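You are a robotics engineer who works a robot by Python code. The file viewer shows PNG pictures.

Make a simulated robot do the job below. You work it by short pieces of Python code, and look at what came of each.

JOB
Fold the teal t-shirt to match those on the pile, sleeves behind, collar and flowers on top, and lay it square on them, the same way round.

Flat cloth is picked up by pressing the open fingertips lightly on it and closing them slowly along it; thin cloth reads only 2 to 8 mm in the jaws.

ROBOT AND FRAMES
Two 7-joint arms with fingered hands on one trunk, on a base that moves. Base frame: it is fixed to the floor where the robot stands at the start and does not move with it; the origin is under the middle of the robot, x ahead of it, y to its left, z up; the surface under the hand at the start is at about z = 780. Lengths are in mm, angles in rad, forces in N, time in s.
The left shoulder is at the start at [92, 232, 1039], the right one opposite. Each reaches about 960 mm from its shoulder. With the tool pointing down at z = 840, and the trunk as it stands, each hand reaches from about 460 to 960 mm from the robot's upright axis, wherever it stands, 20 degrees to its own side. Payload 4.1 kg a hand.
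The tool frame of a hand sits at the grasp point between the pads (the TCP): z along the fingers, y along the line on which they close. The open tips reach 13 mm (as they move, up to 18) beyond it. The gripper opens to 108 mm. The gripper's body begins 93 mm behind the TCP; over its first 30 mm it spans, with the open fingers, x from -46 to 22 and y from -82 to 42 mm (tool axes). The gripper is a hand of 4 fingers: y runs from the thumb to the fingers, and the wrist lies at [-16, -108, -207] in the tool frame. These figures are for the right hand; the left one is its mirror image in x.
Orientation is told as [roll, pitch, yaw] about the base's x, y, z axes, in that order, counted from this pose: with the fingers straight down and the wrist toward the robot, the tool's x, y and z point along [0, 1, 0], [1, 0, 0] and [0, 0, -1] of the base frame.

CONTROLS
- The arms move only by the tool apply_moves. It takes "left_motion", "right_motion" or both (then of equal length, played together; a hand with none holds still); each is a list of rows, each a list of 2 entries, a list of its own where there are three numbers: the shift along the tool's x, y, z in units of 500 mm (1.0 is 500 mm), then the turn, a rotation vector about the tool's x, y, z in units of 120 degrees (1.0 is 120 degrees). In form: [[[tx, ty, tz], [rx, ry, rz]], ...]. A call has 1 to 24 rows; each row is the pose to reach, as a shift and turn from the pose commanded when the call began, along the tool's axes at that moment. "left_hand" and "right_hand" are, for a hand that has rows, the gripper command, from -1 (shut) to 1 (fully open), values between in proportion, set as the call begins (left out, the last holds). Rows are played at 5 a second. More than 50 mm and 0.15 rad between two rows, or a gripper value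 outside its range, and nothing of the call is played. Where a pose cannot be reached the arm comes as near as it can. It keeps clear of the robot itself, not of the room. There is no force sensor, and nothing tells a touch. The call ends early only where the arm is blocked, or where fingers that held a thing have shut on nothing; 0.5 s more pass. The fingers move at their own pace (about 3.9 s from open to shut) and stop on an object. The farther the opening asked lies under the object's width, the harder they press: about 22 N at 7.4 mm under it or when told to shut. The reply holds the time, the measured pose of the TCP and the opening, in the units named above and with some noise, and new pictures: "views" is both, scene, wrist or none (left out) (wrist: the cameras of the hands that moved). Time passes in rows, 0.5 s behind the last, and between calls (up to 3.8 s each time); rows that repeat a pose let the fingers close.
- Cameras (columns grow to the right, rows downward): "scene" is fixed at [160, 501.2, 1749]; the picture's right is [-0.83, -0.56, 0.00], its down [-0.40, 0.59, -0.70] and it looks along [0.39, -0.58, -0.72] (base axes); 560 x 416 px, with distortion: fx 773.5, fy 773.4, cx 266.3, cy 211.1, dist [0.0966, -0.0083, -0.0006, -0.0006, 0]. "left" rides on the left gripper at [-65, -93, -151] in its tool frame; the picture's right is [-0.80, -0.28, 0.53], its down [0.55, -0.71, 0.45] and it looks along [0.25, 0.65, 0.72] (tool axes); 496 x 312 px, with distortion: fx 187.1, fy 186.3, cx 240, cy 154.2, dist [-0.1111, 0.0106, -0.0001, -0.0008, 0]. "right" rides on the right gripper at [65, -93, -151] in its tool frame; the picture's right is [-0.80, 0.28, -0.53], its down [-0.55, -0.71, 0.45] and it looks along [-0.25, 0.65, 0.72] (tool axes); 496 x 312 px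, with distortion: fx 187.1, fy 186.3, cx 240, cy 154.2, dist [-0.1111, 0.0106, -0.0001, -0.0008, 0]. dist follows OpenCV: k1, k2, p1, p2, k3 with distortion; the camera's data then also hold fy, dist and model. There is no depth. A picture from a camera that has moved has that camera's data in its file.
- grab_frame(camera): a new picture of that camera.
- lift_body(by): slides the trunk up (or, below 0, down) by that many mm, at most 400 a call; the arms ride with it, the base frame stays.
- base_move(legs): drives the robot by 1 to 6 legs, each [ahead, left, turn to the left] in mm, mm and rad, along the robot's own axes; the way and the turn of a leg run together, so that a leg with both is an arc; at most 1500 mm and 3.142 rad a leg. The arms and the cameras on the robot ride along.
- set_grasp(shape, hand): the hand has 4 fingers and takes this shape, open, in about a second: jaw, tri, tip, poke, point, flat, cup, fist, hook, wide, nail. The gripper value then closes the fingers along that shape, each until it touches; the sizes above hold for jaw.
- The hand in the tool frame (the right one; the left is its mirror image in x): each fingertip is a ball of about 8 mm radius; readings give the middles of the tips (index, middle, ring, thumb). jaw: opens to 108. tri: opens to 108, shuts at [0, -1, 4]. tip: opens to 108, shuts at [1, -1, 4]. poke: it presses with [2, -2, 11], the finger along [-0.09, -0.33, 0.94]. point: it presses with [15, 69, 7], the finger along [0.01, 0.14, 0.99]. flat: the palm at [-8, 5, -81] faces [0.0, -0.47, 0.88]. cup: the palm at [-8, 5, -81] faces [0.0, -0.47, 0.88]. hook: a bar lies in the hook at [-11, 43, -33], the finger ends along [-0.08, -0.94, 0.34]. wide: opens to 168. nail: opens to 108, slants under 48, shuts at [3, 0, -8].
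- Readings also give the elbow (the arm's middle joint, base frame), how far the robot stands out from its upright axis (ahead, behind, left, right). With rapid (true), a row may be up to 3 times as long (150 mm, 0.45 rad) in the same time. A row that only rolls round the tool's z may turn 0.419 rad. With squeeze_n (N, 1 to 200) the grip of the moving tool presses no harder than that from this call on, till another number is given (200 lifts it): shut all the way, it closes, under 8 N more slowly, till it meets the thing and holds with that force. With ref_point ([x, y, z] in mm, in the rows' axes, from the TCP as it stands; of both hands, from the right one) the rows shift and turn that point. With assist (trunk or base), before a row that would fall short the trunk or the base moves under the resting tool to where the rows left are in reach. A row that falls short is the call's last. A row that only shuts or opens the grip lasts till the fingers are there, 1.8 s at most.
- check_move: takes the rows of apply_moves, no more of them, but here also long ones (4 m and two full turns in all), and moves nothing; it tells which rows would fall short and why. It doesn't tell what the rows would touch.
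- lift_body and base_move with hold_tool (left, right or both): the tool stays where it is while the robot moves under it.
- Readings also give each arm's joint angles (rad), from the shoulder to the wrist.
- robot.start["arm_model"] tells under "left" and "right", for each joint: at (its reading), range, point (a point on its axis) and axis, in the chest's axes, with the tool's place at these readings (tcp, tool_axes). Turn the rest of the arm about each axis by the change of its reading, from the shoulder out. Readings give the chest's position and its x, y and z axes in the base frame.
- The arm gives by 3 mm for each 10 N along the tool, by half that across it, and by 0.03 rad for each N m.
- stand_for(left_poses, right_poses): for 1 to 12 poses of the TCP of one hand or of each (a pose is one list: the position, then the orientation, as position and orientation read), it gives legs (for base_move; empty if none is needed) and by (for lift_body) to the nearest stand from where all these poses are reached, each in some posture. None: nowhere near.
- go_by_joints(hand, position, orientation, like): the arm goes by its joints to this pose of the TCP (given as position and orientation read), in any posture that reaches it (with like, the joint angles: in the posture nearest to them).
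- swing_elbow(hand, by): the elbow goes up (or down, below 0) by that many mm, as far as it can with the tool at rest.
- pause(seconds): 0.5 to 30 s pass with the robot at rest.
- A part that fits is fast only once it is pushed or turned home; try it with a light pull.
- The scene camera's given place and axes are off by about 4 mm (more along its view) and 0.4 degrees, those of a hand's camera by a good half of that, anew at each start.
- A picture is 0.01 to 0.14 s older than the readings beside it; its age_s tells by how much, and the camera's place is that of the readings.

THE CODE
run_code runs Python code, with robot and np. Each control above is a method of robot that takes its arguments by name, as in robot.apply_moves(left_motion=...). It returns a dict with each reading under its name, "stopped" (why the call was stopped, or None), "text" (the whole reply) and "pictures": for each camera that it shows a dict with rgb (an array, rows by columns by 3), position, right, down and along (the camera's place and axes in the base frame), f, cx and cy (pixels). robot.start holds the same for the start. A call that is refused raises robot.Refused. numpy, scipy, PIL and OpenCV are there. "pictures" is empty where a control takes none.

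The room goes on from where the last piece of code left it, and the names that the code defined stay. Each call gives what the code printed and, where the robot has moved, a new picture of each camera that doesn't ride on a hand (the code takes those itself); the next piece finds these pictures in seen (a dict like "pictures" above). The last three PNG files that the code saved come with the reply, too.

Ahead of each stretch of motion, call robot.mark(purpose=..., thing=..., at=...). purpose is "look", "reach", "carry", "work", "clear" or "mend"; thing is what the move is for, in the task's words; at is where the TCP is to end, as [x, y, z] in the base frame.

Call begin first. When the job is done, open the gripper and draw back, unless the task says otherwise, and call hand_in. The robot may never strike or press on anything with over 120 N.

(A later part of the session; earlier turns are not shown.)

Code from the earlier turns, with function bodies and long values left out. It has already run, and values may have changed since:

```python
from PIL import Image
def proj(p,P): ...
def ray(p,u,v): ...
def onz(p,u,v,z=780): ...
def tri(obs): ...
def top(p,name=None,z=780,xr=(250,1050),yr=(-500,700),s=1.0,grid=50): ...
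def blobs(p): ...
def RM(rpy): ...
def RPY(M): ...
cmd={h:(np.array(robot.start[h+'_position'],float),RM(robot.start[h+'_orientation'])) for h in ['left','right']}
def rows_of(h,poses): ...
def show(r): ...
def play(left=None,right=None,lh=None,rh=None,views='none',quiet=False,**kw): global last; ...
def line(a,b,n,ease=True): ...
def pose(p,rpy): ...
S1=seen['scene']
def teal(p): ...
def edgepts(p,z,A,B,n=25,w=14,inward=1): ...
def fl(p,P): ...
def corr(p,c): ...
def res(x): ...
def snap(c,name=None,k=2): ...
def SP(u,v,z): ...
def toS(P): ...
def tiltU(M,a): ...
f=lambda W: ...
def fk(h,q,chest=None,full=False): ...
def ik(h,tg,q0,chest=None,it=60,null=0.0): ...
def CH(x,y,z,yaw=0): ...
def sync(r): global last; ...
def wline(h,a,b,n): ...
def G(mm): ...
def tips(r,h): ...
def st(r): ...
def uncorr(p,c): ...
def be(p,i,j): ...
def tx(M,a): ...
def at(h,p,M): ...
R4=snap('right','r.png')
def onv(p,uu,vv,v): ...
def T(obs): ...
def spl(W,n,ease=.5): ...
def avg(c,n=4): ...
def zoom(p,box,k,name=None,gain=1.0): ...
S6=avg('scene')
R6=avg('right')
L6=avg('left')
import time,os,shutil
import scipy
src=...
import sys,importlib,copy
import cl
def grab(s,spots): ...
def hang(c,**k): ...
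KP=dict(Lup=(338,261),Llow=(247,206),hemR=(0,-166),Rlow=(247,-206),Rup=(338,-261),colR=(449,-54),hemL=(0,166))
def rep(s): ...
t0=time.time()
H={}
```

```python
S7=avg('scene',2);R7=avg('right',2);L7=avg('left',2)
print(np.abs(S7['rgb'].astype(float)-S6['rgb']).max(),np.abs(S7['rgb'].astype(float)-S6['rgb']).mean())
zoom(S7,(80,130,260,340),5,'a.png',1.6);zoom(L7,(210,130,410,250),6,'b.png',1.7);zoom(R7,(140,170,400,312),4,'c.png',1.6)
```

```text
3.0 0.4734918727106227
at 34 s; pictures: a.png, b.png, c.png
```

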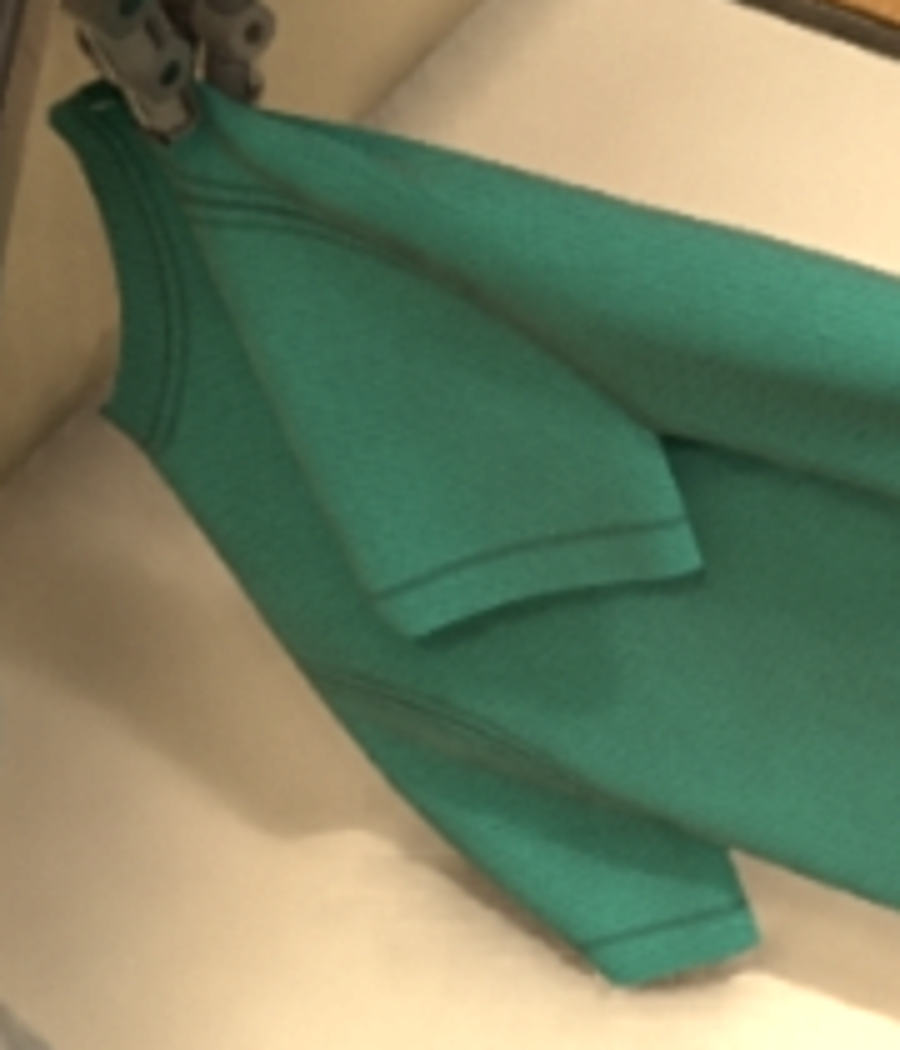

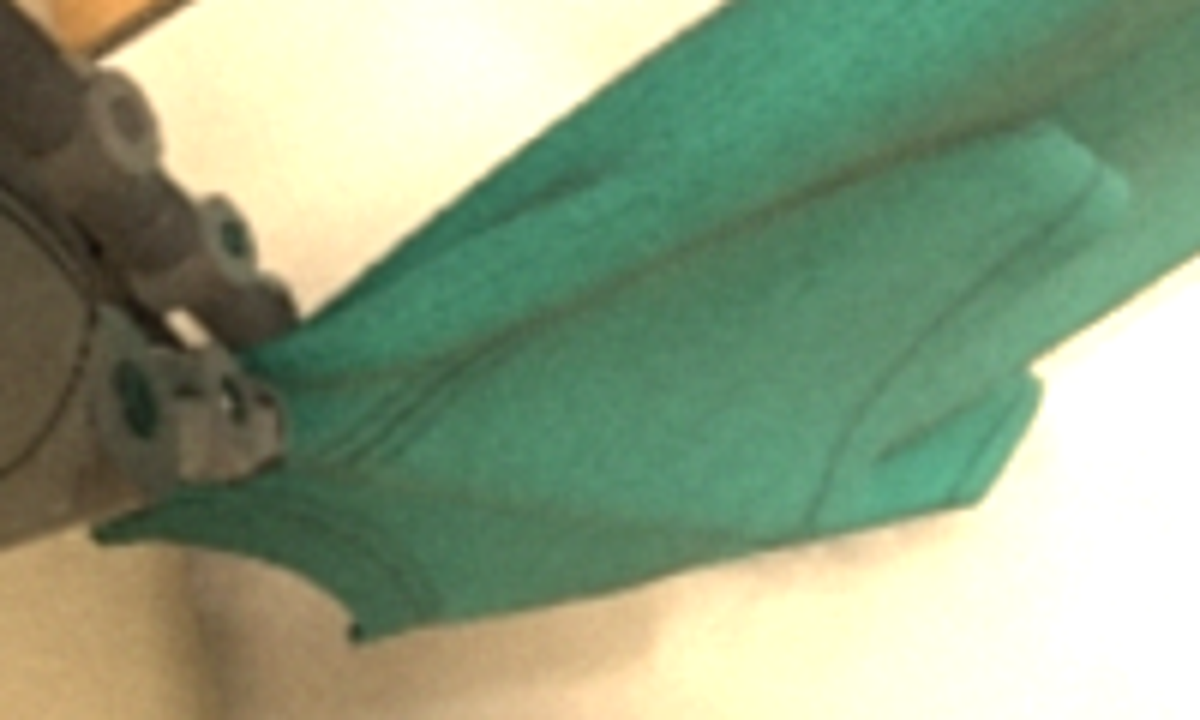

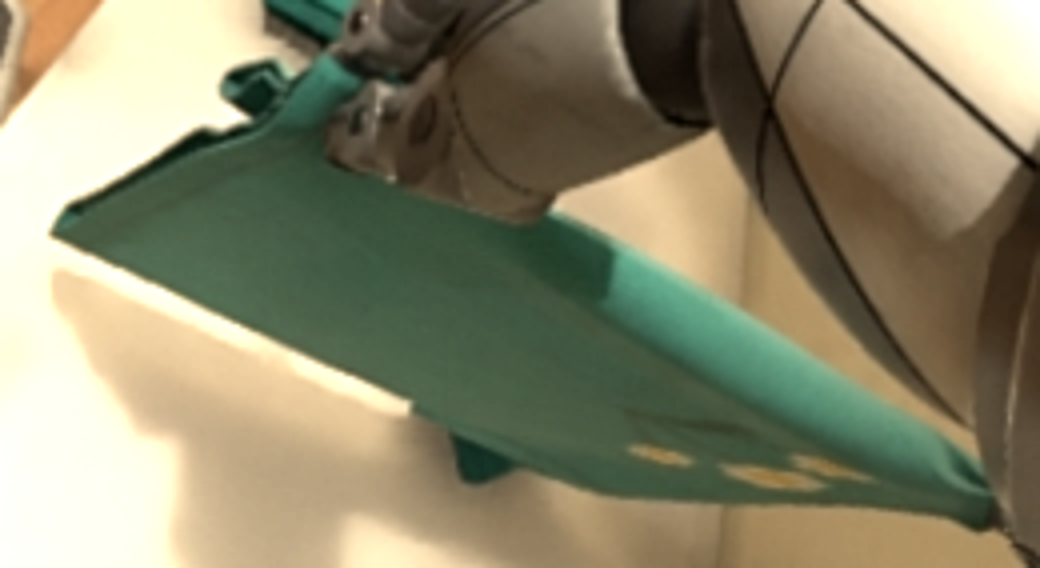

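```python
sS=lambda a,b:(80+a/5-.5,130+b/5-.5);sL=lambda a,b:(210+a/6-.5,130+b/6-.5)
for n_,a,b in [('Lup hem line',(372,600),(808,522)),('Llow',(703,570),(1130,208)),('Llow hem line',(685,518),(1100,180)),('arm',(660,432),(1045,122)),('colR',(102,410),(352,640)),('colL',(48,115),(93,538)),('Lup',(415,638),(845,528))]:
    print(n_,T([(S7,*sS(*a)),(L7,*sL(*b))]))
print(toS(cmd['left'][0]),cmd['left'][0])
```

```text
Lup hem line (array([330.28, 109.03, 951.44]), array([2.7, 2.7]))
Llow (array([240.99,  90.77, 983.65]), array([2.4, 2.4]))
Llow hem line (array([246.99,  87.59, 998.36]), array([2.1, 2.1]))
arm (array([ 255.74,   81.44, 1021.93]), array([1.5, 1.5]))
colR (array([438.4 ,  82.27, 952.61]), array([0.3, 0.3]))
colL (array([ 442.24,   72.82, 1055.95]), array([0.1, 0.1]))
Lup (array([321.57, 109.09, 937.93]), array([0.5, 0.5]))
[397.   66.5] [ 753.34  -23.72 1082.  ]
at 34 s; pictures: none, as the robot has not moved
```

```python
s2=src.replace("K=sp.coo_matrix((w,(r,c))).tocsr();","K=sp.coo_matrix((w,(r,c))).tocsr();KT=K.T.tocsr()/m;KA=sp.coo_matrix((np.tile([.5,.5,0,0],k),(r,c))).tocsr();")
s2=s2.replace("s.sg={};","s.sg={};s.r=np.zeros(K.shape[0]);s.r0=np.zeros(K.shape[0]);s.y=None;s.b2=0;s.comp=.3;s.push=np.zeros(n);")
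s2=s2.replace("        pr=cKDTree(X)","""        hn=KA@s.vn;hn/=np.linalg.norm(hn,axis=1)[:,None]+1e-9;s.hn=hn;th=dot(K@X,hn)
        if s.y is not None:s.r=np.clip(s.r,th-s.y,th+s.y)
        s.F0=9810*s.c**3*(KT@(hn*(s.r0+s.b2*s.r)[:,None]))+s.vn*s.push[:,None]*9810
        pr=cKDTree(X)""")
s2=s2.replace("-B*(Q@(X+.002*V))","-B*(Q@((1+s.b2)*X+.002*V))+s.F0").replace(".12*dl","s.comp*dl")
open('cl.py','w').write(s2);importlib.reload(cl)
def hang(c,setup=None,**k):
    s=cl.Sim(c=c,**k)
    if setup:setup(s)
    s.ids=np.array([cl.vid(397,122),cl.vid(388,62),cl.vid(403,62),cl.vid(28,66),cl.vid(16,118),cl.vid(33,118)]);s.hand=np.array([0,0,0,1,1,1])
    X0=s.X[s.ids].copy();X1=X0.copy();X1[:,1]=92+np.sign(X0[:,1]-92)*4
    s.X[:,2]+=6*np.exp(-((cl.P[:,1]-92)/18)**2)
    s.run(.5,lambda t:(s.ids,X0+(X1-X0)*t/.5),damp=5)
    s.off=X1-np.array([[395,92,0],[25,92,0]])[s.hand];s.off[:,2]=-6
    def pin(t):
        f=min(t/1.6,1);f=3*f*f-2*f**3;return s.ids,X1+np.array([[2,0,346.],[-2,0,346]])[s.hand]*f
    s.run(2.5,pin,damp=6);s.H=np.array([[397,92,352.],[23,92,352]]);return s
def pl(b2,ky):
    def f(s): s.b2=b2;s.y=ky*7.0
    return f
print(np.sqrt(np.mean((cl.K@(cl.P[:,1]**2/2))**2)))
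H={}
for key in [(14,4,1/150),(18,4,1/150),(18,4,1/60),(30,0,1)]:
    H[key]=hang(key[0],pl(*key[1:]));print(key,rep(H[key]))
Image.fromarray(np.vstack([cl.render(H[c].X,c=(220,92,170),S=.65) for c in H])).save('a.png')
```

```text
Traceback (most recent call last):
  File "code30", line 9, in <module>
    open('cl.py','w').write(s2);importlib.reload(cl)
                                ~~~~~~~~~~~~~~~~^^^^
ImportError: module cl not in sys.modules
at 34 s; pictures: none, as the robot has not moved
```

```python
import types
def load(text):
    m=types.ModuleType('cl');exec(text,m.__dict__);return m
cl=load(s2)
def hang(c,setup=None,**k):
    s=cl.Sim(c=c,**k)
    if setup:setup(s)
    s.ids=np.array([cl.vid(397,122),cl.vid(388,62),cl.vid(403,62),cl.vid(28,66),cl.vid(16,118),cl.vid(33,118)]);s.hand=np.array([0,0,0,1,1,1])
    X0=s.X[s.ids].copy();X1=X0.copy();X1[:,1]=92+np.sign(X0[:,1]-92)*4
    s.X[:,2]+=6*np.exp(-((cl.P[:,1]-92)/18)**2)
    s.run(.5,lambda t:(s.ids,X0+(X1-X0)*t/.5),damp=5)
    s.off=X1-np.array([[395,92,0],[25,92,0]])[s.hand];s.off[:,2]=-6
    def pin(t):
        f=min(t/1.6,1);f=3*f*f-2*f**3;return s.ids,X1+np.array([[2,0,346.],[-2,0,346]])[s.hand]*f
    s.run(2.5,pin,damp=6);s.H=np.array([[397,92,352.],[23,92,352]]);return s
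def pl(b2,ky):
    def f(s): s.b2=b2;s.y=ky*7.0
    return f
print(np.sqrt(np.mean((cl.K@(cl.P[:,1]**2/2))**2)))
H={}
for key in [(14,4,1/150),(18,4,1/150),(18,4,1/60),(30,0,1)]:
    H[key]=hang(key[0],pl(*key[1:]));print(key,rep(H[key]))
Image.fromarray(np.vstack([cl.render(H[c].X,c=(220,92,170),S=.65) for c in H])).save('a.png')
```

```text
7.7055007237150415
(14, 4, 0.006666666666666667) {'Lup': [348, 92, 985], 'Llow': [253, 91, 1032], 'hemR': [8, 88, 887], 'Rlow': [257, 90, 854], 'Rup': [350, 87, 802], 'colR': [452, 80, 1014], 'hemL': [-2, 95, 1087]}
(18, 4, 0.006666666666666667) {'Lup': [346, 96, 986], 'Llow': [251, 93, 1035], 'hemR': [8, 79, 887], 'Rlow': [257, 88, 854], 'Rup': [350, 84, 803], 'colR': [452, 85, 1014], 'hemL': [-4, 87, 1088]}
(18, 4, 0.016666666666666666) {'Lup': [346, 107, 988], 'Llow': [252, 93, 1034], 'hemR': [8, 78, 887], 'Rlow': [257, 88, 854], 'Rup': [350, 74, 804], 'colR': [453, 89, 1014], 'hemL': [-4, 97, 1087]}
(30, 0, 1) {'Lup': [344, 103, 987], 'Llow': [251, 113, 1037], 'hemR': [7, 93, 888], 'Rlow': [256, 90, 854], 'Rup': [349, 90, 802], 'colR': [452, 86, 1014], 'hemL': [-4, 111, 1090]}
at 34 s; pictures: a.png
```

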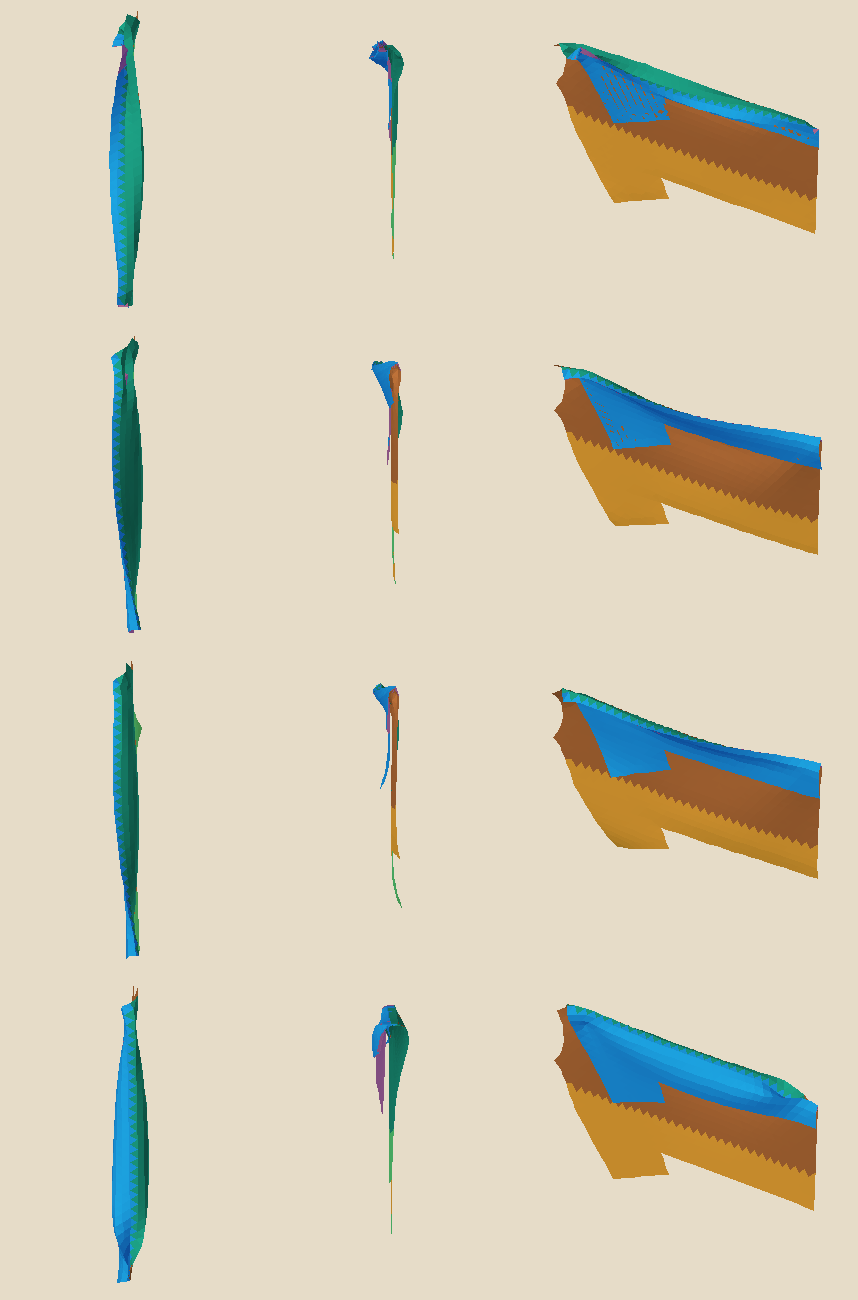

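```python
def follow(H0,rows,tail,tau=.07,delay=.12):
    A=np.array([H0]+list(rows),float);dt=2e-3;ts=np.arange(0,.2*len(rows)+tail+.01,dt)
    tt=np.clip((ts-delay)/.2,0,len(rows));i=np.minimum(tt.astype(int),len(rows)-1);f=(tt-i)[:,None,None]
    Y=A[i]*(1-f)+A[i+1]*f
    for k in range(2):
        y=Y[0].copy()
        for j in range(len(Y)): y+=(Y[j]-y)*dt/tau;Y[j]=y
    return Y,dt
def sim(s,rows,tail=1.5,tau=.07,cb=None):
    Y,dt=follow(s.H,rows,tail,tau);Tt=.2*len(rows)+tail
    def mk(t0):
        def pin(t):
            x=(t+t0)/dt;i=min(int(x),len(Y)-2);f=x-i;return s.ids,(Y[i]*(1-f)+Y[i+1]*f)[s.hand]+s.off
        return pin
    if cb is None:s.run(Tt,mk(0))
    else:
        for t0 in np.arange(0,Tt-1e-6,.1): s.run(.1,mk(t0));cb(t0+.1,s)
    s.H=np.array(rows[-1],float);return s
def RW(W,dz=0,dv=0):
    dz=np.broadcast_to(dz,len(W));dv=np.broadcast_to(dv,len(W))
    return [np.array([[397,v,z-783],[23,v+b,z-783+a]]) for (v,z),a,b in zip(W,dz,dv)]
W1=RW(spl([[92,1135],[150,1142],[180,1136],[150,1123],[70,1100]],14),5*np.arange(1,15)/14)
W2=RW([(82,1116),(108,1130),(145,1137),(187,1136),(147,1109),(104,1086),(72,1078)],[5,5,5,5,8,12,15])
ST={}
for key in [(20,4,1/45,.35),(20,4,1/45,.6),(16,10,1/45,.45),(24,2,1/25,.45)]:
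    s=hang(key[0],pl(*key[1:3]),mu=key[3],muc=key[3]);print(key,rep(s))
    sim(s,W1);print('   1',rep(s));sim(s,W2,2.5);print('   2',rep(s));ST[key]=s
Image.fromarray(np.vstack([cl.render(ST[c].X,c=(220,92,150),S=.65) for c in ST])).save('a.png')
```

```text
(20, 4, 0.022222222222222223, 0.35) {'Lup': [345, 97, 987], 'Llow': [251, 98, 1036], 'hemR': [7, 82, 887], 'Rlow': [257, 86, 854], 'Rup': [350, 77, 803], 'colR': [452, 87, 1014], 'hemL': [-3, 102, 1087]}
   1 {'Lup': [343, 78, 952], 'Llow': [250, 76, 1003], 'hemR': [4, 65, 857], 'Rlow': [253, 78, 821], 'Rup': [345, 78, 783], 'colR': [451, 72, 978], 'hemL': [-4, 81, 1057]}
   2 {'Lup': [339, 76, 932], 'Llow': [247, 77, 985], 'hemR': [-2, 60, 846], 'Rlow': [246, 55, 804], 'Rup': [332, 93, 783], 'colR': [448, 61, 955], 'hemL': [-5, 83, 1046]}
(20, 4, 0.022222222222222223, 0.6) {'Lup': [345, 107, 987], 'Llow': [251, 101, 1036], 'hemR': [8, 82, 887], 'Rlow': [257, 86, 854], 'Rup': [350, 81, 803], 'colR': [453, 91, 1014], 'hemL': [-4, 103, 1087]}
   1 {'Lup': [343, 83, 953], 'Llow': [250, 78, 1003], 'hemR': [4, 68, 857], 'Rlow': [254, 76, 821], 'Rup': [347, 85, 783], 'colR': [451, 74, 979], 'hemL': [-4, 81, 1057]}
   2 {'Lup': [340, 90, 932], 'Llow': [248, 82, 984], 'hemR': [-1, 60, 846], 'Rlow': [246, 58, 803], 'Rup': [332, 98, 783], 'colR': [448, 67, 955], 'hemL': [-5, 84, 1046]}
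(16, 10, 0.022222222222222223, 0.45) {'Lup': [345, 107, 987], 'Llow': [251, 102, 1036], 'hemR': [7, 83, 887], 'Rlow': [257, 85, 854], 'Rup': [350, 78, 803], 'colR': [452, 90, 1014], 'hemL': [-3, 104, 1087]}
   1 {'Lup': [343, 85, 953], 'Llow': [250, 80, 1003], 'hemR': [4, 68, 857], 'Rlow': [253, 76, 821], 'Rup': [346, 79, 783], 'colR': [451, 73, 978], 'hemL': [-4, 83, 1058]}
   2 {'Lup': [339, 86, 932], 'Llow': [247, 80, 985], 'hemR': [-2, 61, 846], 'Rlow': [246, 56, 803], 'Rup': [332, 95, 783], 'colR': [448, 65, 955], 'hemL': [-5, 85, 1046]}
(24, 2, 0.04, 0.45) {'Lup': [346, 97, 986], 'Llow': [252, 104, 1035], 'hemR': [8, 93, 887], 'Rlow': [257, 88, 854], 'Rup': [350, 90, 803], 'colR': [453, 89, 1014], 'hemL': [-4, 94, 1087]}
   1 {'Lup': [344, 74, 952], 'Llow': [250, 82, 1002], 'hemR': [5, 72, 858], 'Rlow': [254, 73, 822], 'Rup': [347, 95, 783], 'colR': [451, 66, 978], 'hemL': [-4, 72, 1057]}
   2 {'Lup': [340, 80, 931], 'Llow': [248, 85, 984], 'hemR': [-2, 63, 846], 'Rlow': [246, 56, 804], 'Rup': [334, 97, 783], 'colR': [448, 62, 955], 'hemL': [-5, 72, 1045]}
at 34 s; pictures: a.png
```

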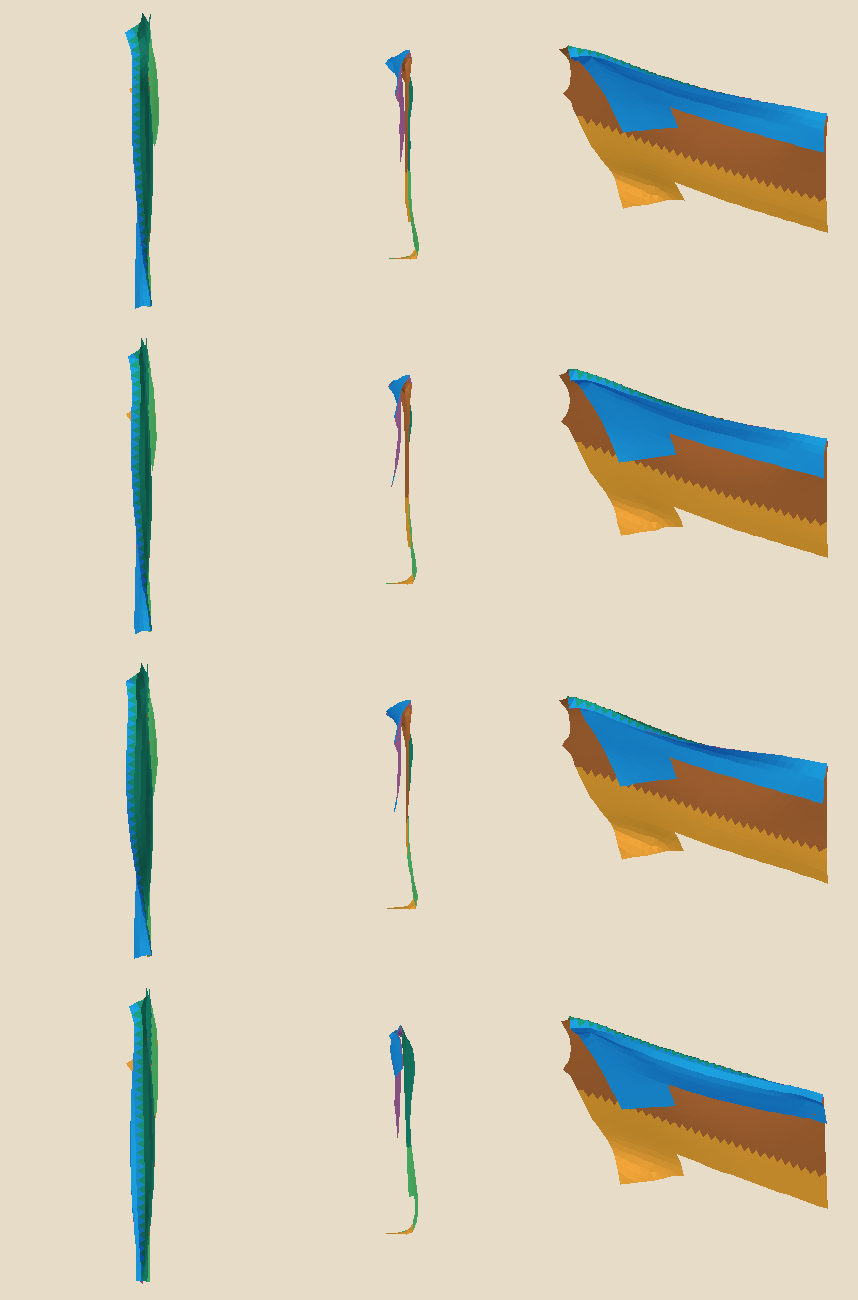

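```python
R7=avg('right',8)
def gam(p,g=.6):
    q=dict(p);q['rgb']=(255*(p['rgb']/255.)**g).astype(np.uint8);return q
zoom(gam(R7),(145,170,245,240),12,'a.png',1.2)
zoom(gam(R4),(170,160,260,240),10,'b.png',1.2)
zoom(gam(S1),(100,210,200,300),10,'c.png',1.2)
```

```text
at 34 s; pictures: a.png, b.png, c.png
```

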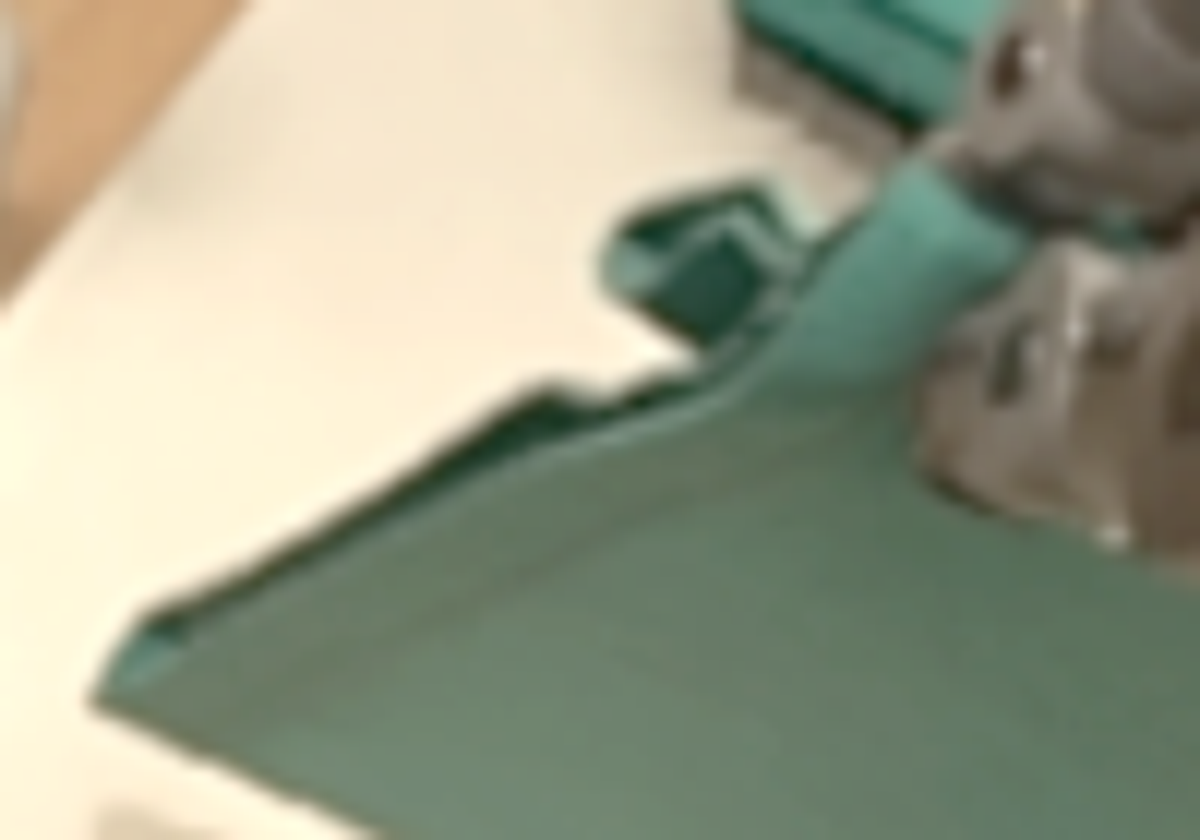

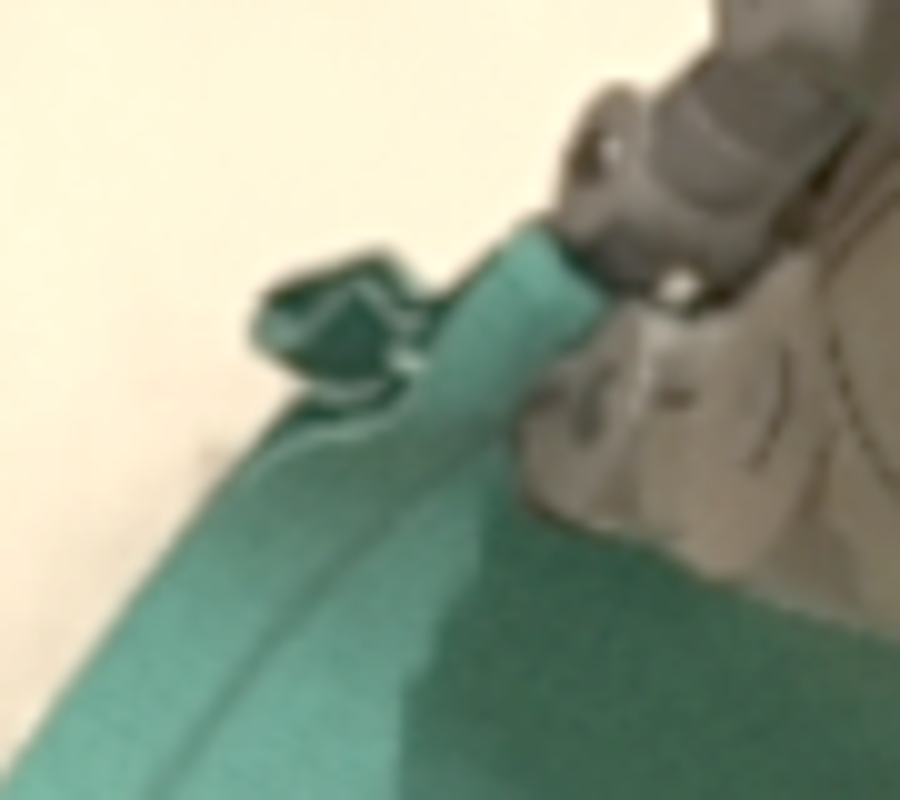

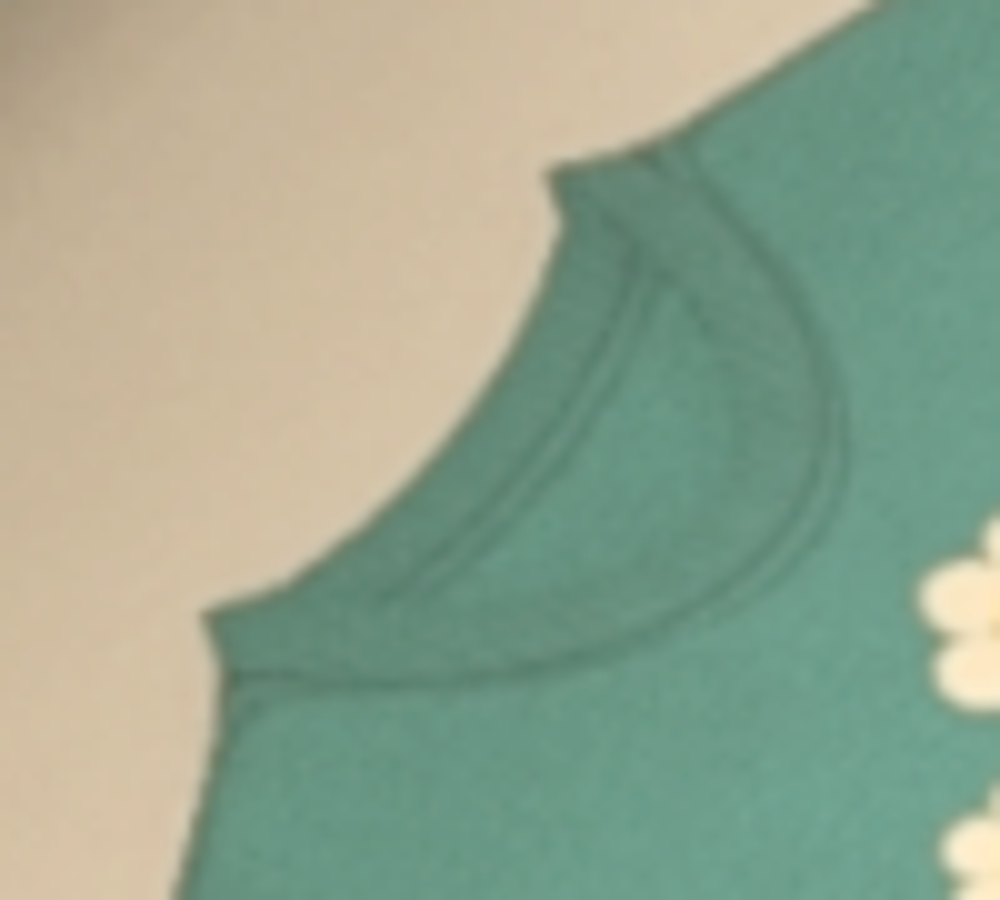

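```python
def cu(kap,push,b2=1.5,ky=1/80):
    def f(s):
        d=np.maximum(np.abs(cl.P[:,1])-165+.35*(cl.P[:,0]-262),0)*(cl.P[:,0]>235)*(np.abs(cl.P[:,1])>130)
        s.r0=cl.K@(kap/2*d*d);s.push=push*(d>0);s.b2=b2;s.y=ky*7
    return f
ST={}
for key in [(20,1/20,.1,.3),(20,1/40,.2,.3),(26,1/40,.1,.35),(26,1/25,.0,.3)]:
    s=hang(key[0],cu(*key[1:3]),mu=key[3],muc=.6,damp=.6);print(key,rep(s))
    sim(s,W1);print('   1',rep(s));sim(s,W2,2.5);print('   2',rep(s));ST[key]=s
Image.fromarray(np.vstack([cl.render(ST[c].X,c=(220,92,150),S=.65) for c in ST])).save('a.png')
```

```text
(20, 0.05, 0.1, 0.3) {'Lup': [333, 144, 1010], 'Llow': [253, 91, 1033], 'hemR': [8, 80, 887], 'Rlow': [259, 92, 854], 'Rup': [339, 34, 828], 'colR': [452, 91, 1014], 'hemL': [-4, 93, 1087]}
   1 {'Lup': [332, 122, 975], 'Llow': [252, 69, 1000], 'hemR': [5, 58, 857], 'Rlow': [255, 72, 821], 'Rup': [335, 16, 793], 'colR': [451, 70, 978], 'hemL': [-4, 72, 1057]}
   2 {'Lup': [329, 122, 953], 'Llow': [249, 71, 982], 'hemR': [-2, 65, 846], 'Rlow': [248, 71, 802], 'Rup': [326, 7, 790], 'colR': [448, 69, 955], 'hemL': [-5, 73, 1045]}
(20, 0.025, 0.2, 0.3) {'Lup': [343, 141, 998], 'Llow': [253, 101, 1034], 'hemR': [8, 80, 887], 'Rlow': [257, 76, 854], 'Rup': [342, 25, 817], 'colR': [453, 78, 1014], 'hemL': [-3, 94, 1087]}
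   1 {'Lup': [342, 116, 962], 'Llow': [251, 78, 1001], 'hemR': [5, 61, 857], 'Rlow': [254, 56, 821], 'Rup': [339, 7, 783], 'colR': [451, 59, 978], 'hemL': [-4, 71, 1057]}
   2 {'Lup': [337, 124, 944], 'Llow': [249, 83, 983], 'hemR': [-2, 65, 846], 'Rlow': [246, 53, 803], 'Rup': [327, -9, 784], 'colR': [448, 61, 955], 'hemL': [-5, 73, 1045]}
(26, 0.025, 0.1, 0.35) {'Lup': [340, 147, 1003], 'Llow': [252, 101, 1035], 'hemR': [8, 83, 887], 'Rlow': [257, 86, 854], 'Rup': [343, 36, 819], 'colR': [453, 86, 1014], 'hemL': [-3, 95, 1087]}
   1 {'Lup': [338, 125, 969], 'Llow': [251, 78, 1002], 'hemR': [4, 67, 857], 'Rlow': [254, 68, 821], 'Rup': [339, 20, 783], 'colR': [451, 67, 978], 'hemL': [-4, 74, 1057]}
   2 {'Lup': [335, 130, 951], 'Llow': [248, 84, 985], 'hemR': [-2, 71, 846], 'Rlow': [246, 65, 803], 'Rup': [327, 5, 786], 'colR': [448, 66, 955], 'hemL': [-5, 75, 1045]}
(26, 0.04, 0.0, 0.3) {'Lup': [332, 146, 1014], 'Llow': [253, 87, 1035], 'hemR': [7, 91, 888], 'Rlow': [258, 99, 855], 'Rup': [338, 41, 831], 'colR': [452, 94, 1014], 'hemL': [-3, 94, 1087]}
   1 {'Lup': [330, 124, 980], 'Llow': [251, 66, 1002], 'hemR': [4, 76, 858], 'Rlow': [254, 81, 822], 'Rup': [335, 27, 795], 'colR': [451, 75, 979], 'hemL': [-4, 73, 1057]}
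   2 {'Lup': [327, 126, 960], 'Llow': [249, 68, 984], 'hemR': [-2, 76, 846], 'Rlow': [247, 76, 803], 'Rup': [324, 13, 791], 'colR': [448, 72, 955], 'hemL': [-5, 75, 1045]}
at 34 s; pictures: a.png
```

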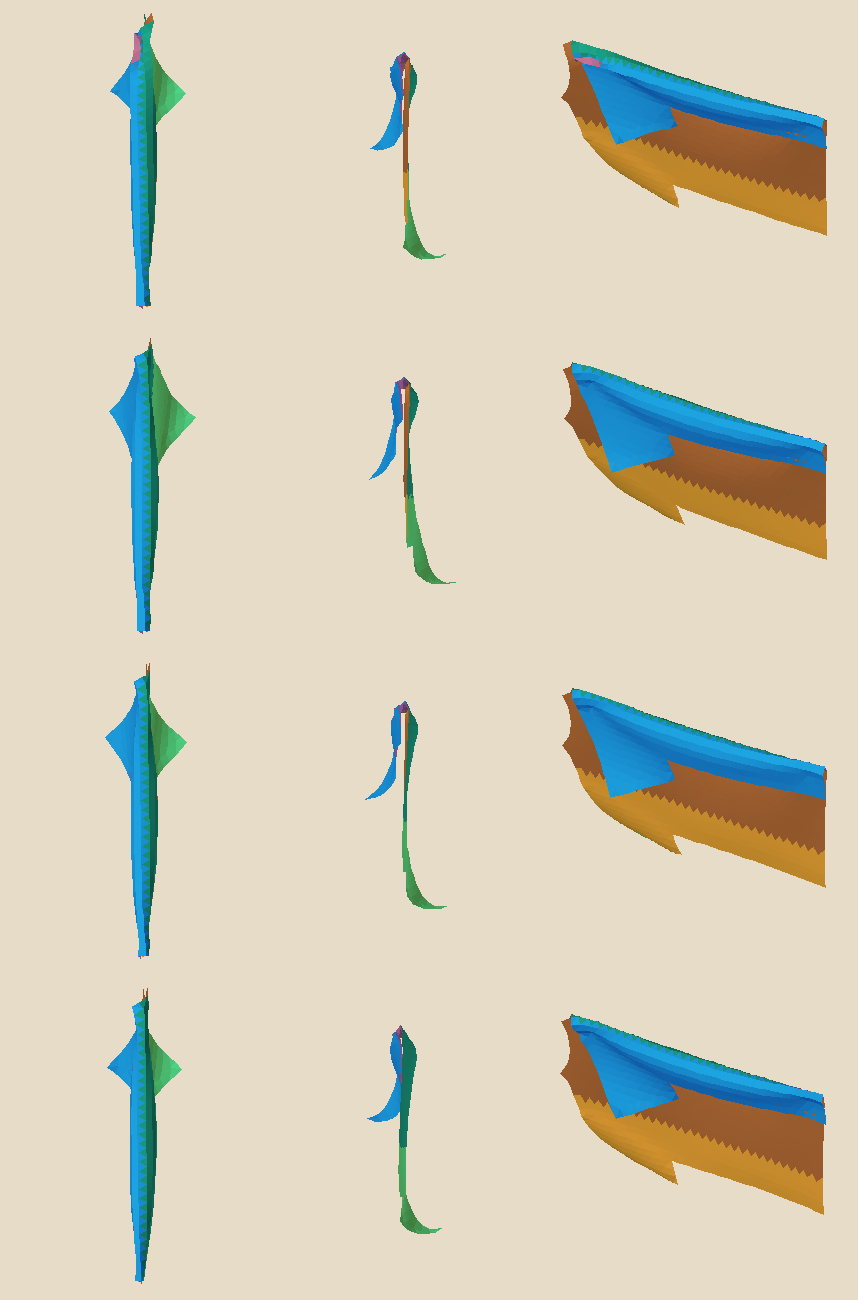

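```python
ST={}
for key in [(16,1/60,.14,.45),(18,1/50,.08,.6),(14,1/30,.12,.35)]:
    s=hang(key[0],cu(*key[1:3]),mu=key[3],muc=.7,damp=.6,th=2.);print(key,rep(s))
    sim(s,W1);print('   1',rep(s));sim(s,W2,2.5);print('   2',rep(s));ST[key]=s
ims=[];S2={}
for key,s in ST.items():
    s=copy.deepcopy(s);a=cl.render(s.X,('end',),c=(220,30,150),S=.65)
    W=spl([[72,1078],[35,1055],[-10,1012],[-70,945]],10);sim(s,RW(W,np.linspace(18,12,10)),1);S2[key]=s;print(rep(s))
    ims.append(np.hstack([a,cl.render(s.X,('end','obl','bot'),c=(220,0,100),S=.65)]))
Image.fromarray(np.vstack(ims)).save('a.png')
```

```text
(16, 0.016666666666666666, 0.14, 0.45) {'Lup': [346, 124, 989], 'Llow': [253, 96, 1032], 'hemR': [8, 80, 887], 'Rlow': [257, 78, 854], 'Rup': [348, 48, 807], 'colR': [453, 82, 1014], 'hemL': [-4, 94, 1087]}
   1 {'Lup': [344, 97, 954], 'Llow': [252, 72, 999], 'hemR': [5, 63, 857], 'Rlow': [254, 66, 821], 'Rup': [341, 32, 783], 'colR': [451, 61, 978], 'hemL': [-4, 72, 1057]}
   2 {'Lup': [341, 106, 935], 'Llow': [249, 78, 982], 'hemR': [-2, 58, 846], 'Rlow': [247, 47, 804], 'Rup': [337, 51, 783], 'colR': [448, 61, 955], 'hemL': [-5, 76, 1045]}
(18, 0.02, 0.08, 0.6) {'Lup': [345, 119, 990], 'Llow': [252, 94, 1033], 'hemR': [8, 80, 887], 'Rlow': [257, 86, 854], 'Rup': [348, 56, 807], 'colR': [452, 88, 1014], 'hemL': [-4, 95, 1087]}
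   1 {'Lup': [343, 95, 955], 'Llow': [251, 72, 1000], 'hemR': [5, 62, 857], 'Rlow': [254, 78, 821], 'Rup': [342, 67, 783], 'colR': [451, 69, 978], 'hemL': [-4, 73, 1057]}
   2 {'Lup': [340, 96, 934], 'Llow': [249, 73, 982], 'hemR': [-2, 69, 846], 'Rlow': [248, 55, 803], 'Rup': [337, 74, 783], 'colR': [448, 59, 955], 'hemL': [-5, 72, 1045]}
(14, 0.03333333333333333, 0.12, 0.35) {'Lup': [345, 120, 989], 'Llow': [253, 92, 1033], 'hemR': [7, 88, 887], 'Rlow': [258, 82, 854], 'Rup': [347, 49, 808], 'colR': [452, 89, 1014], 'hemL': [-3, 93, 1087]}
   1 {'Lup': [344, 92, 954], 'Llow': [252, 69, 1000], 'hemR': [4, 69, 857], 'Rlow': [254, 60, 821], 'Rup': [340, 15, 783], 'colR': [451, 63, 978], 'hemL': [-3, 69, 1057]}
   2 {'Lup': [340, 101, 935], 'Llow': [250, 72, 982], 'hemR': [0, 83, 846], 'Rlow': [247, 60, 803], 'Rup': [331, 4, 784], 'colR': [448, 64, 955], 'hemL': [-4, 73, 1045]}
{'Lup': [341, -36, 802], 'Llow': [250, -62, 848], 'hemR': [-1, -13, 783], 'Rlow': [242, 1, 783], 'Rup': [336, 52, 783], 'colR': [449, -58, 825], 'hemL': [-5, -68, 909]}
{'Lup': [340, -48, 800], 'Llow': [250, -73, 848], 'hemR': [0, -10, 783], 'Rlow': [247, 22, 784], 'Rup': [339, 76, 783], 'colR': [447, -86, 823], 'hemL': [-5, -72, 910]}
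{'Lup': [342, -47, 800], 'Llow': [250, -71, 848], 'hemR': [-2, -9, 783], 'Rlow': [247, 44, 783], 'Rup': [326, -3, 783], 'colR': [450, -73, 823], 'hemL': [-4, -67, 909]}
at 34 s; pictures: a.png
```

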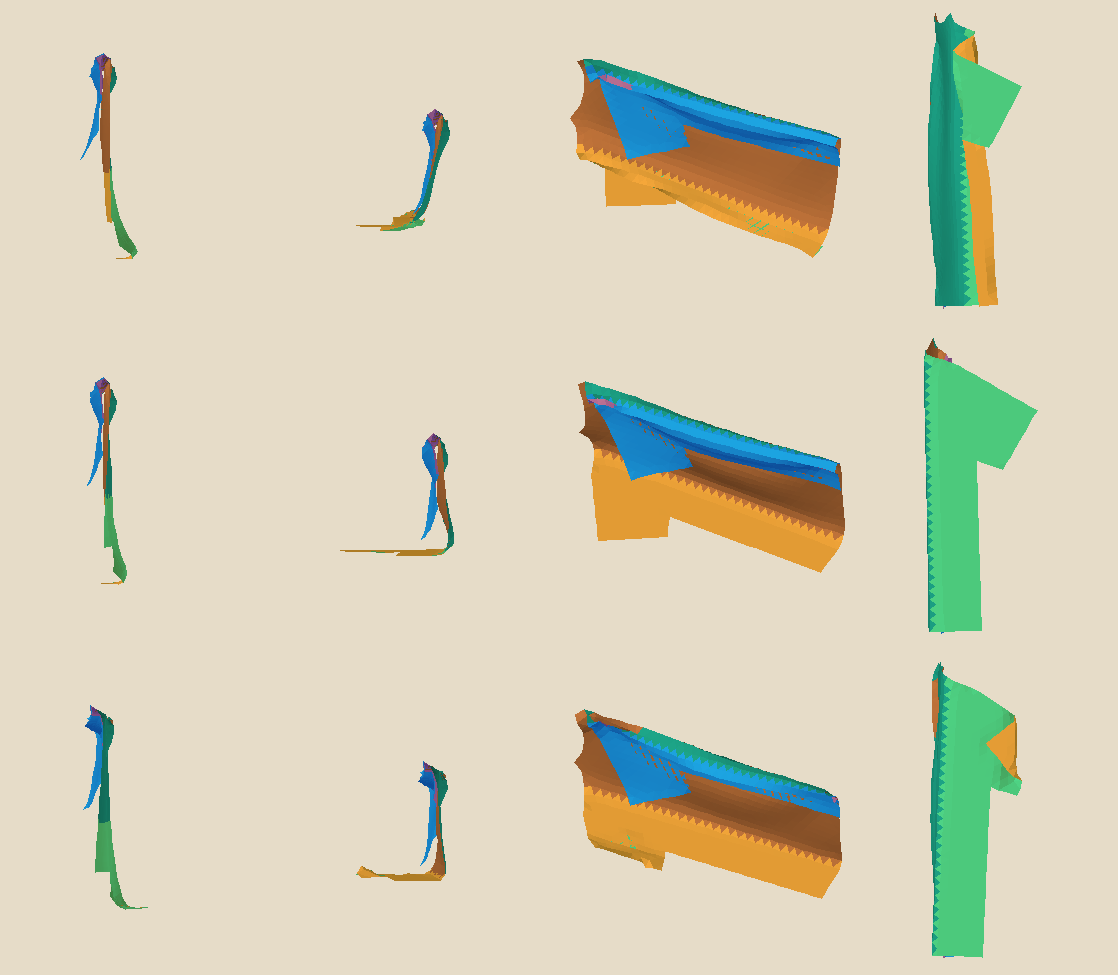

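```python
keys=list(S2)
VAR={'slow':spl([[-70,945],[-20,910],[40,850],[100,803]],12,.3),
     'norm':[(-24,928),(14,897),(46,860),(78,825),(100,803)],
     'rapid':[(15,893),(88,815),(102,803)]}
ims=[];S3={}
for key in keys[1:]:
  row=[]
  for nme,W in VAR.items():
    s=copy.deepcopy(S2[key]);n_=len(W);sim(s,RW(W,np.linspace(12,0,n_),np.linspace(0,12,n_)),.8);S3[key,nme]=s;print(key,nme,rep(s))
    row.append(cl.render(s.X,('top','bot'),c=(220,15,0),S=.9)[:,np.r_[60:300,420:660]])
  ims.append(np.hstack(row))
Image.fromarray(np.vstack(ims)).save('a.png')
```

```text
(18, 0.02, 0.08, 0.6) slow {'Lup': [324, -7, 783], 'Llow': [247, 22, 785], 'hemR': [2, -3, 783], 'Rlow': [247, 22, 783], 'Rup': [339, 76, 783], 'colR': [448, -18, 783], 'hemL': [-4, 76, 783]}
(18, 0.02, 0.08, 0.6) norm {'Lup': [337, -34, 785], 'Llow': [247, 22, 784], 'hemR': [2, 0, 783], 'Rlow': [248, 24, 783], 'Rup': [340, 77, 783], 'colR': [448, -18, 783], 'hemL': [-4, 76, 783]}
(18, 0.02, 0.08, 0.6) rapid {'Lup': [338, -32, 785], 'Llow': [247, 23, 783], 'hemR': [3, 2, 783], 'Rlow': [248, 25, 784], 'Rup': [340, 77, 783], 'colR': [448, -16, 783], 'hemL': [-4, 78, 783]}
(14, 0.03333333333333333, 0.12, 0.35) slow {'Lup': [320, 24, 788], 'Llow': [246, 25, 785], 'hemR': [1, 34, 783], 'Rlow': [253, 68, 783], 'Rup': [329, 8, 783], 'colR': [447, -18, 784], 'hemL': [-3, 77, 783]}
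(14, 0.03333333333333333, 0.12, 0.35) norm {'Lup': [336, -28, 785], 'Llow': [247, 29, 786], 'hemR': [-1, 10, 783], 'Rlow': [247, 49, 785], 'Rup': [325, -4, 783], 'colR': [447, -18, 785], 'hemL': [-3, 77, 783]}
(14, 0.03333333333333333, 0.12, 0.35) rapid {'Lup': [327, -10, 783], 'Llow': [248, 27, 785], 'hemR': [1, 34, 783], 'Rlow': [254, 66, 783], 'Rup': [328, 5, 783], 'colR': [446, -16, 783], 'hemL': [-3, 79, 783]}
at 34 s; pictures: a.png
```

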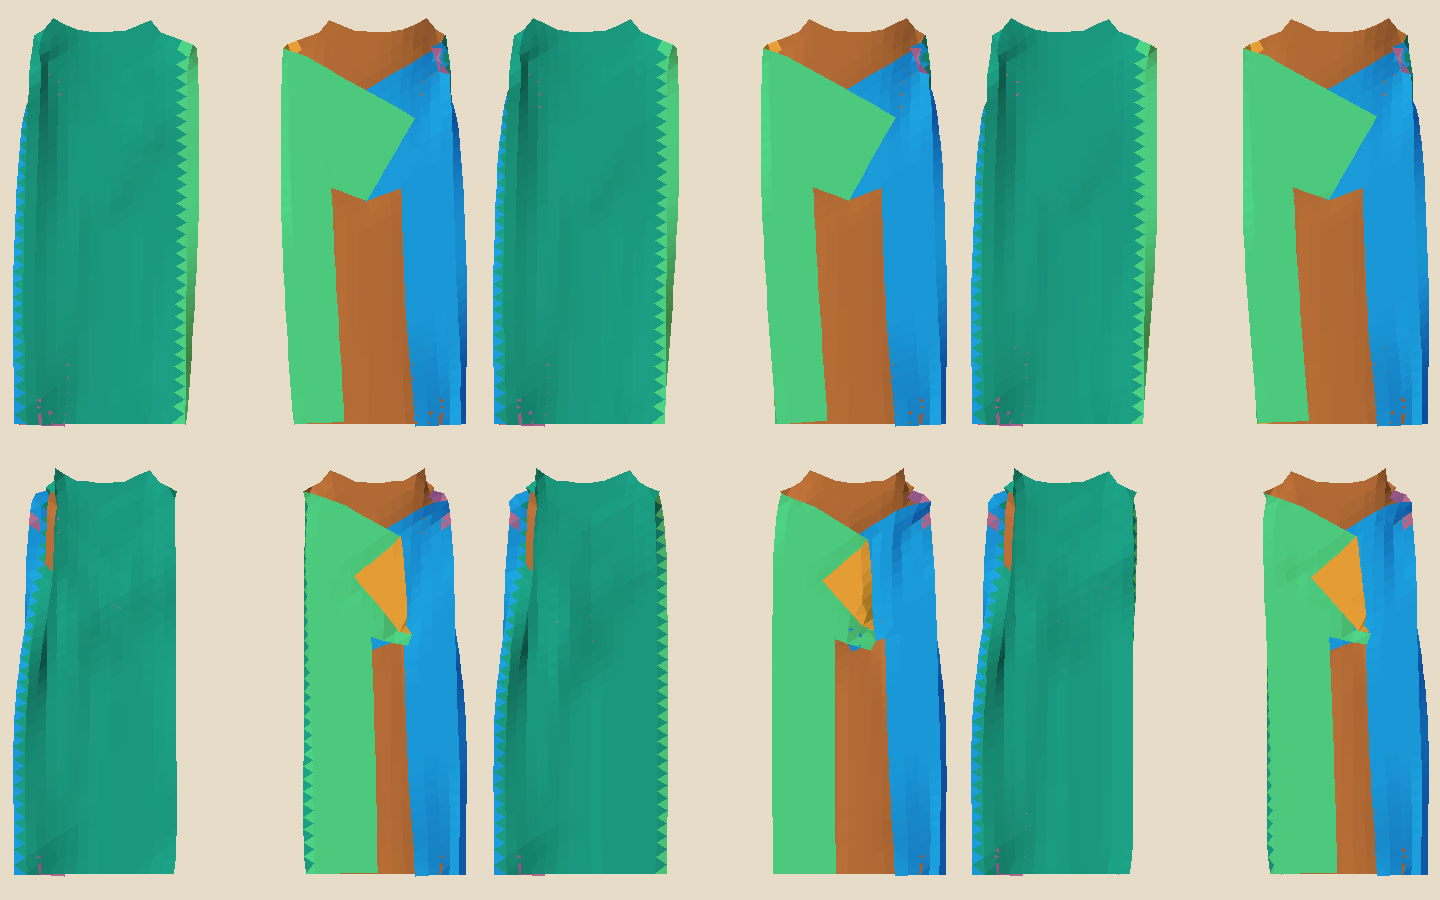

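```python
up=[(82,1108),(105,1133),(140,1148),(180,1152)]
FV={'A':up+[(195,1152),(195,1152),(195,1152),(115,1100),(25,1020),(-70,945)],
    'B':up+[(100,1100),(15,1020),(-70,945)],
    'C':up+[(140,1126),(100,1098),(62,1068),(25,1036),(-10,1003),(-42,970),(-70,945)],
    'D':up+[(65,1075),(-50,975),(-70,945)]}
t0=time.time();ims=[];S4={}
for key in ST:
  row=[]
  for nme,W in FV.items():
    s=copy.deepcopy(ST[key]);n_=len(W);sim(s,RW(W,np.linspace(15,12,n_)),1.);S4[key,nme]=s;d=rep(s);print(key,nme,d['Rup'],d['Rlow'],d['hemR'],d['Lup'])
    row.append(cl.render(s.X,('bot',),c=(220,15,0),S=.7)[:,20:260])
  ims.append(np.hstack(row))
Image.fromarray(np.vstack(ims)).save('a.png');print(time.time()-t0)
```

```text
(16, 0.016666666666666666, 0.14, 0.45) A [329, 118, 783] [241, 58, 783] [-3, 8, 783] [342, -50, 799]
(16, 0.016666666666666666, 0.14, 0.45) B [330, 110, 783] [242, 51, 783] [-3, 0, 783] [342, -59, 798]
(16, 0.016666666666666666, 0.14, 0.45) C [338, 87, 783] [247, 32, 783] [3, -28, 783] [342, -51, 799]
(16, 0.016666666666666666, 0.14, 0.45) D [329, 84, 783] [241, 23, 783] [-3, -28, 783] [342, -30, 804]
(18, 0.02, 0.08, 0.6) A [330, 124, 783] [242, 65, 784] [-2, 18, 783] [340, -36, 803]
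(18, 0.02, 0.08, 0.6) B [330, 118, 783] [242, 59, 784] [-3, 11, 783] [341, -39, 801]
(18, 0.02, 0.08, 0.6) C [338, 102, 783] [247, 46, 784] [0, 4, 783] [340, -47, 801]
(18, 0.02, 0.08, 0.6) D [330, 92, 783] [242, 33, 784] [-3, -17, 783] [339, -33, 804]
(14, 0.03333333333333333, 0.12, 0.35) A [330, 104, 783] [242, 45, 784] [-3, -4, 783] [343, -59, 798]
(14, 0.03333333333333333, 0.12, 0.35) B [331, 98, 783] [242, 40, 783] [-3, -10, 783] [344, -68, 797]
(14, 0.03333333333333333, 0.12, 0.35) C [345, 79, 783] [252, 28, 784] [6, 8, 783] [342, -52, 799]
(14, 0.03333333333333333, 0.12, 0.35) D [330, 66, 783] [242, 7, 784] [-2, -43, 783] [343, -40, 801]
50.21825289726257
at 34 s; pictures: a.png
```

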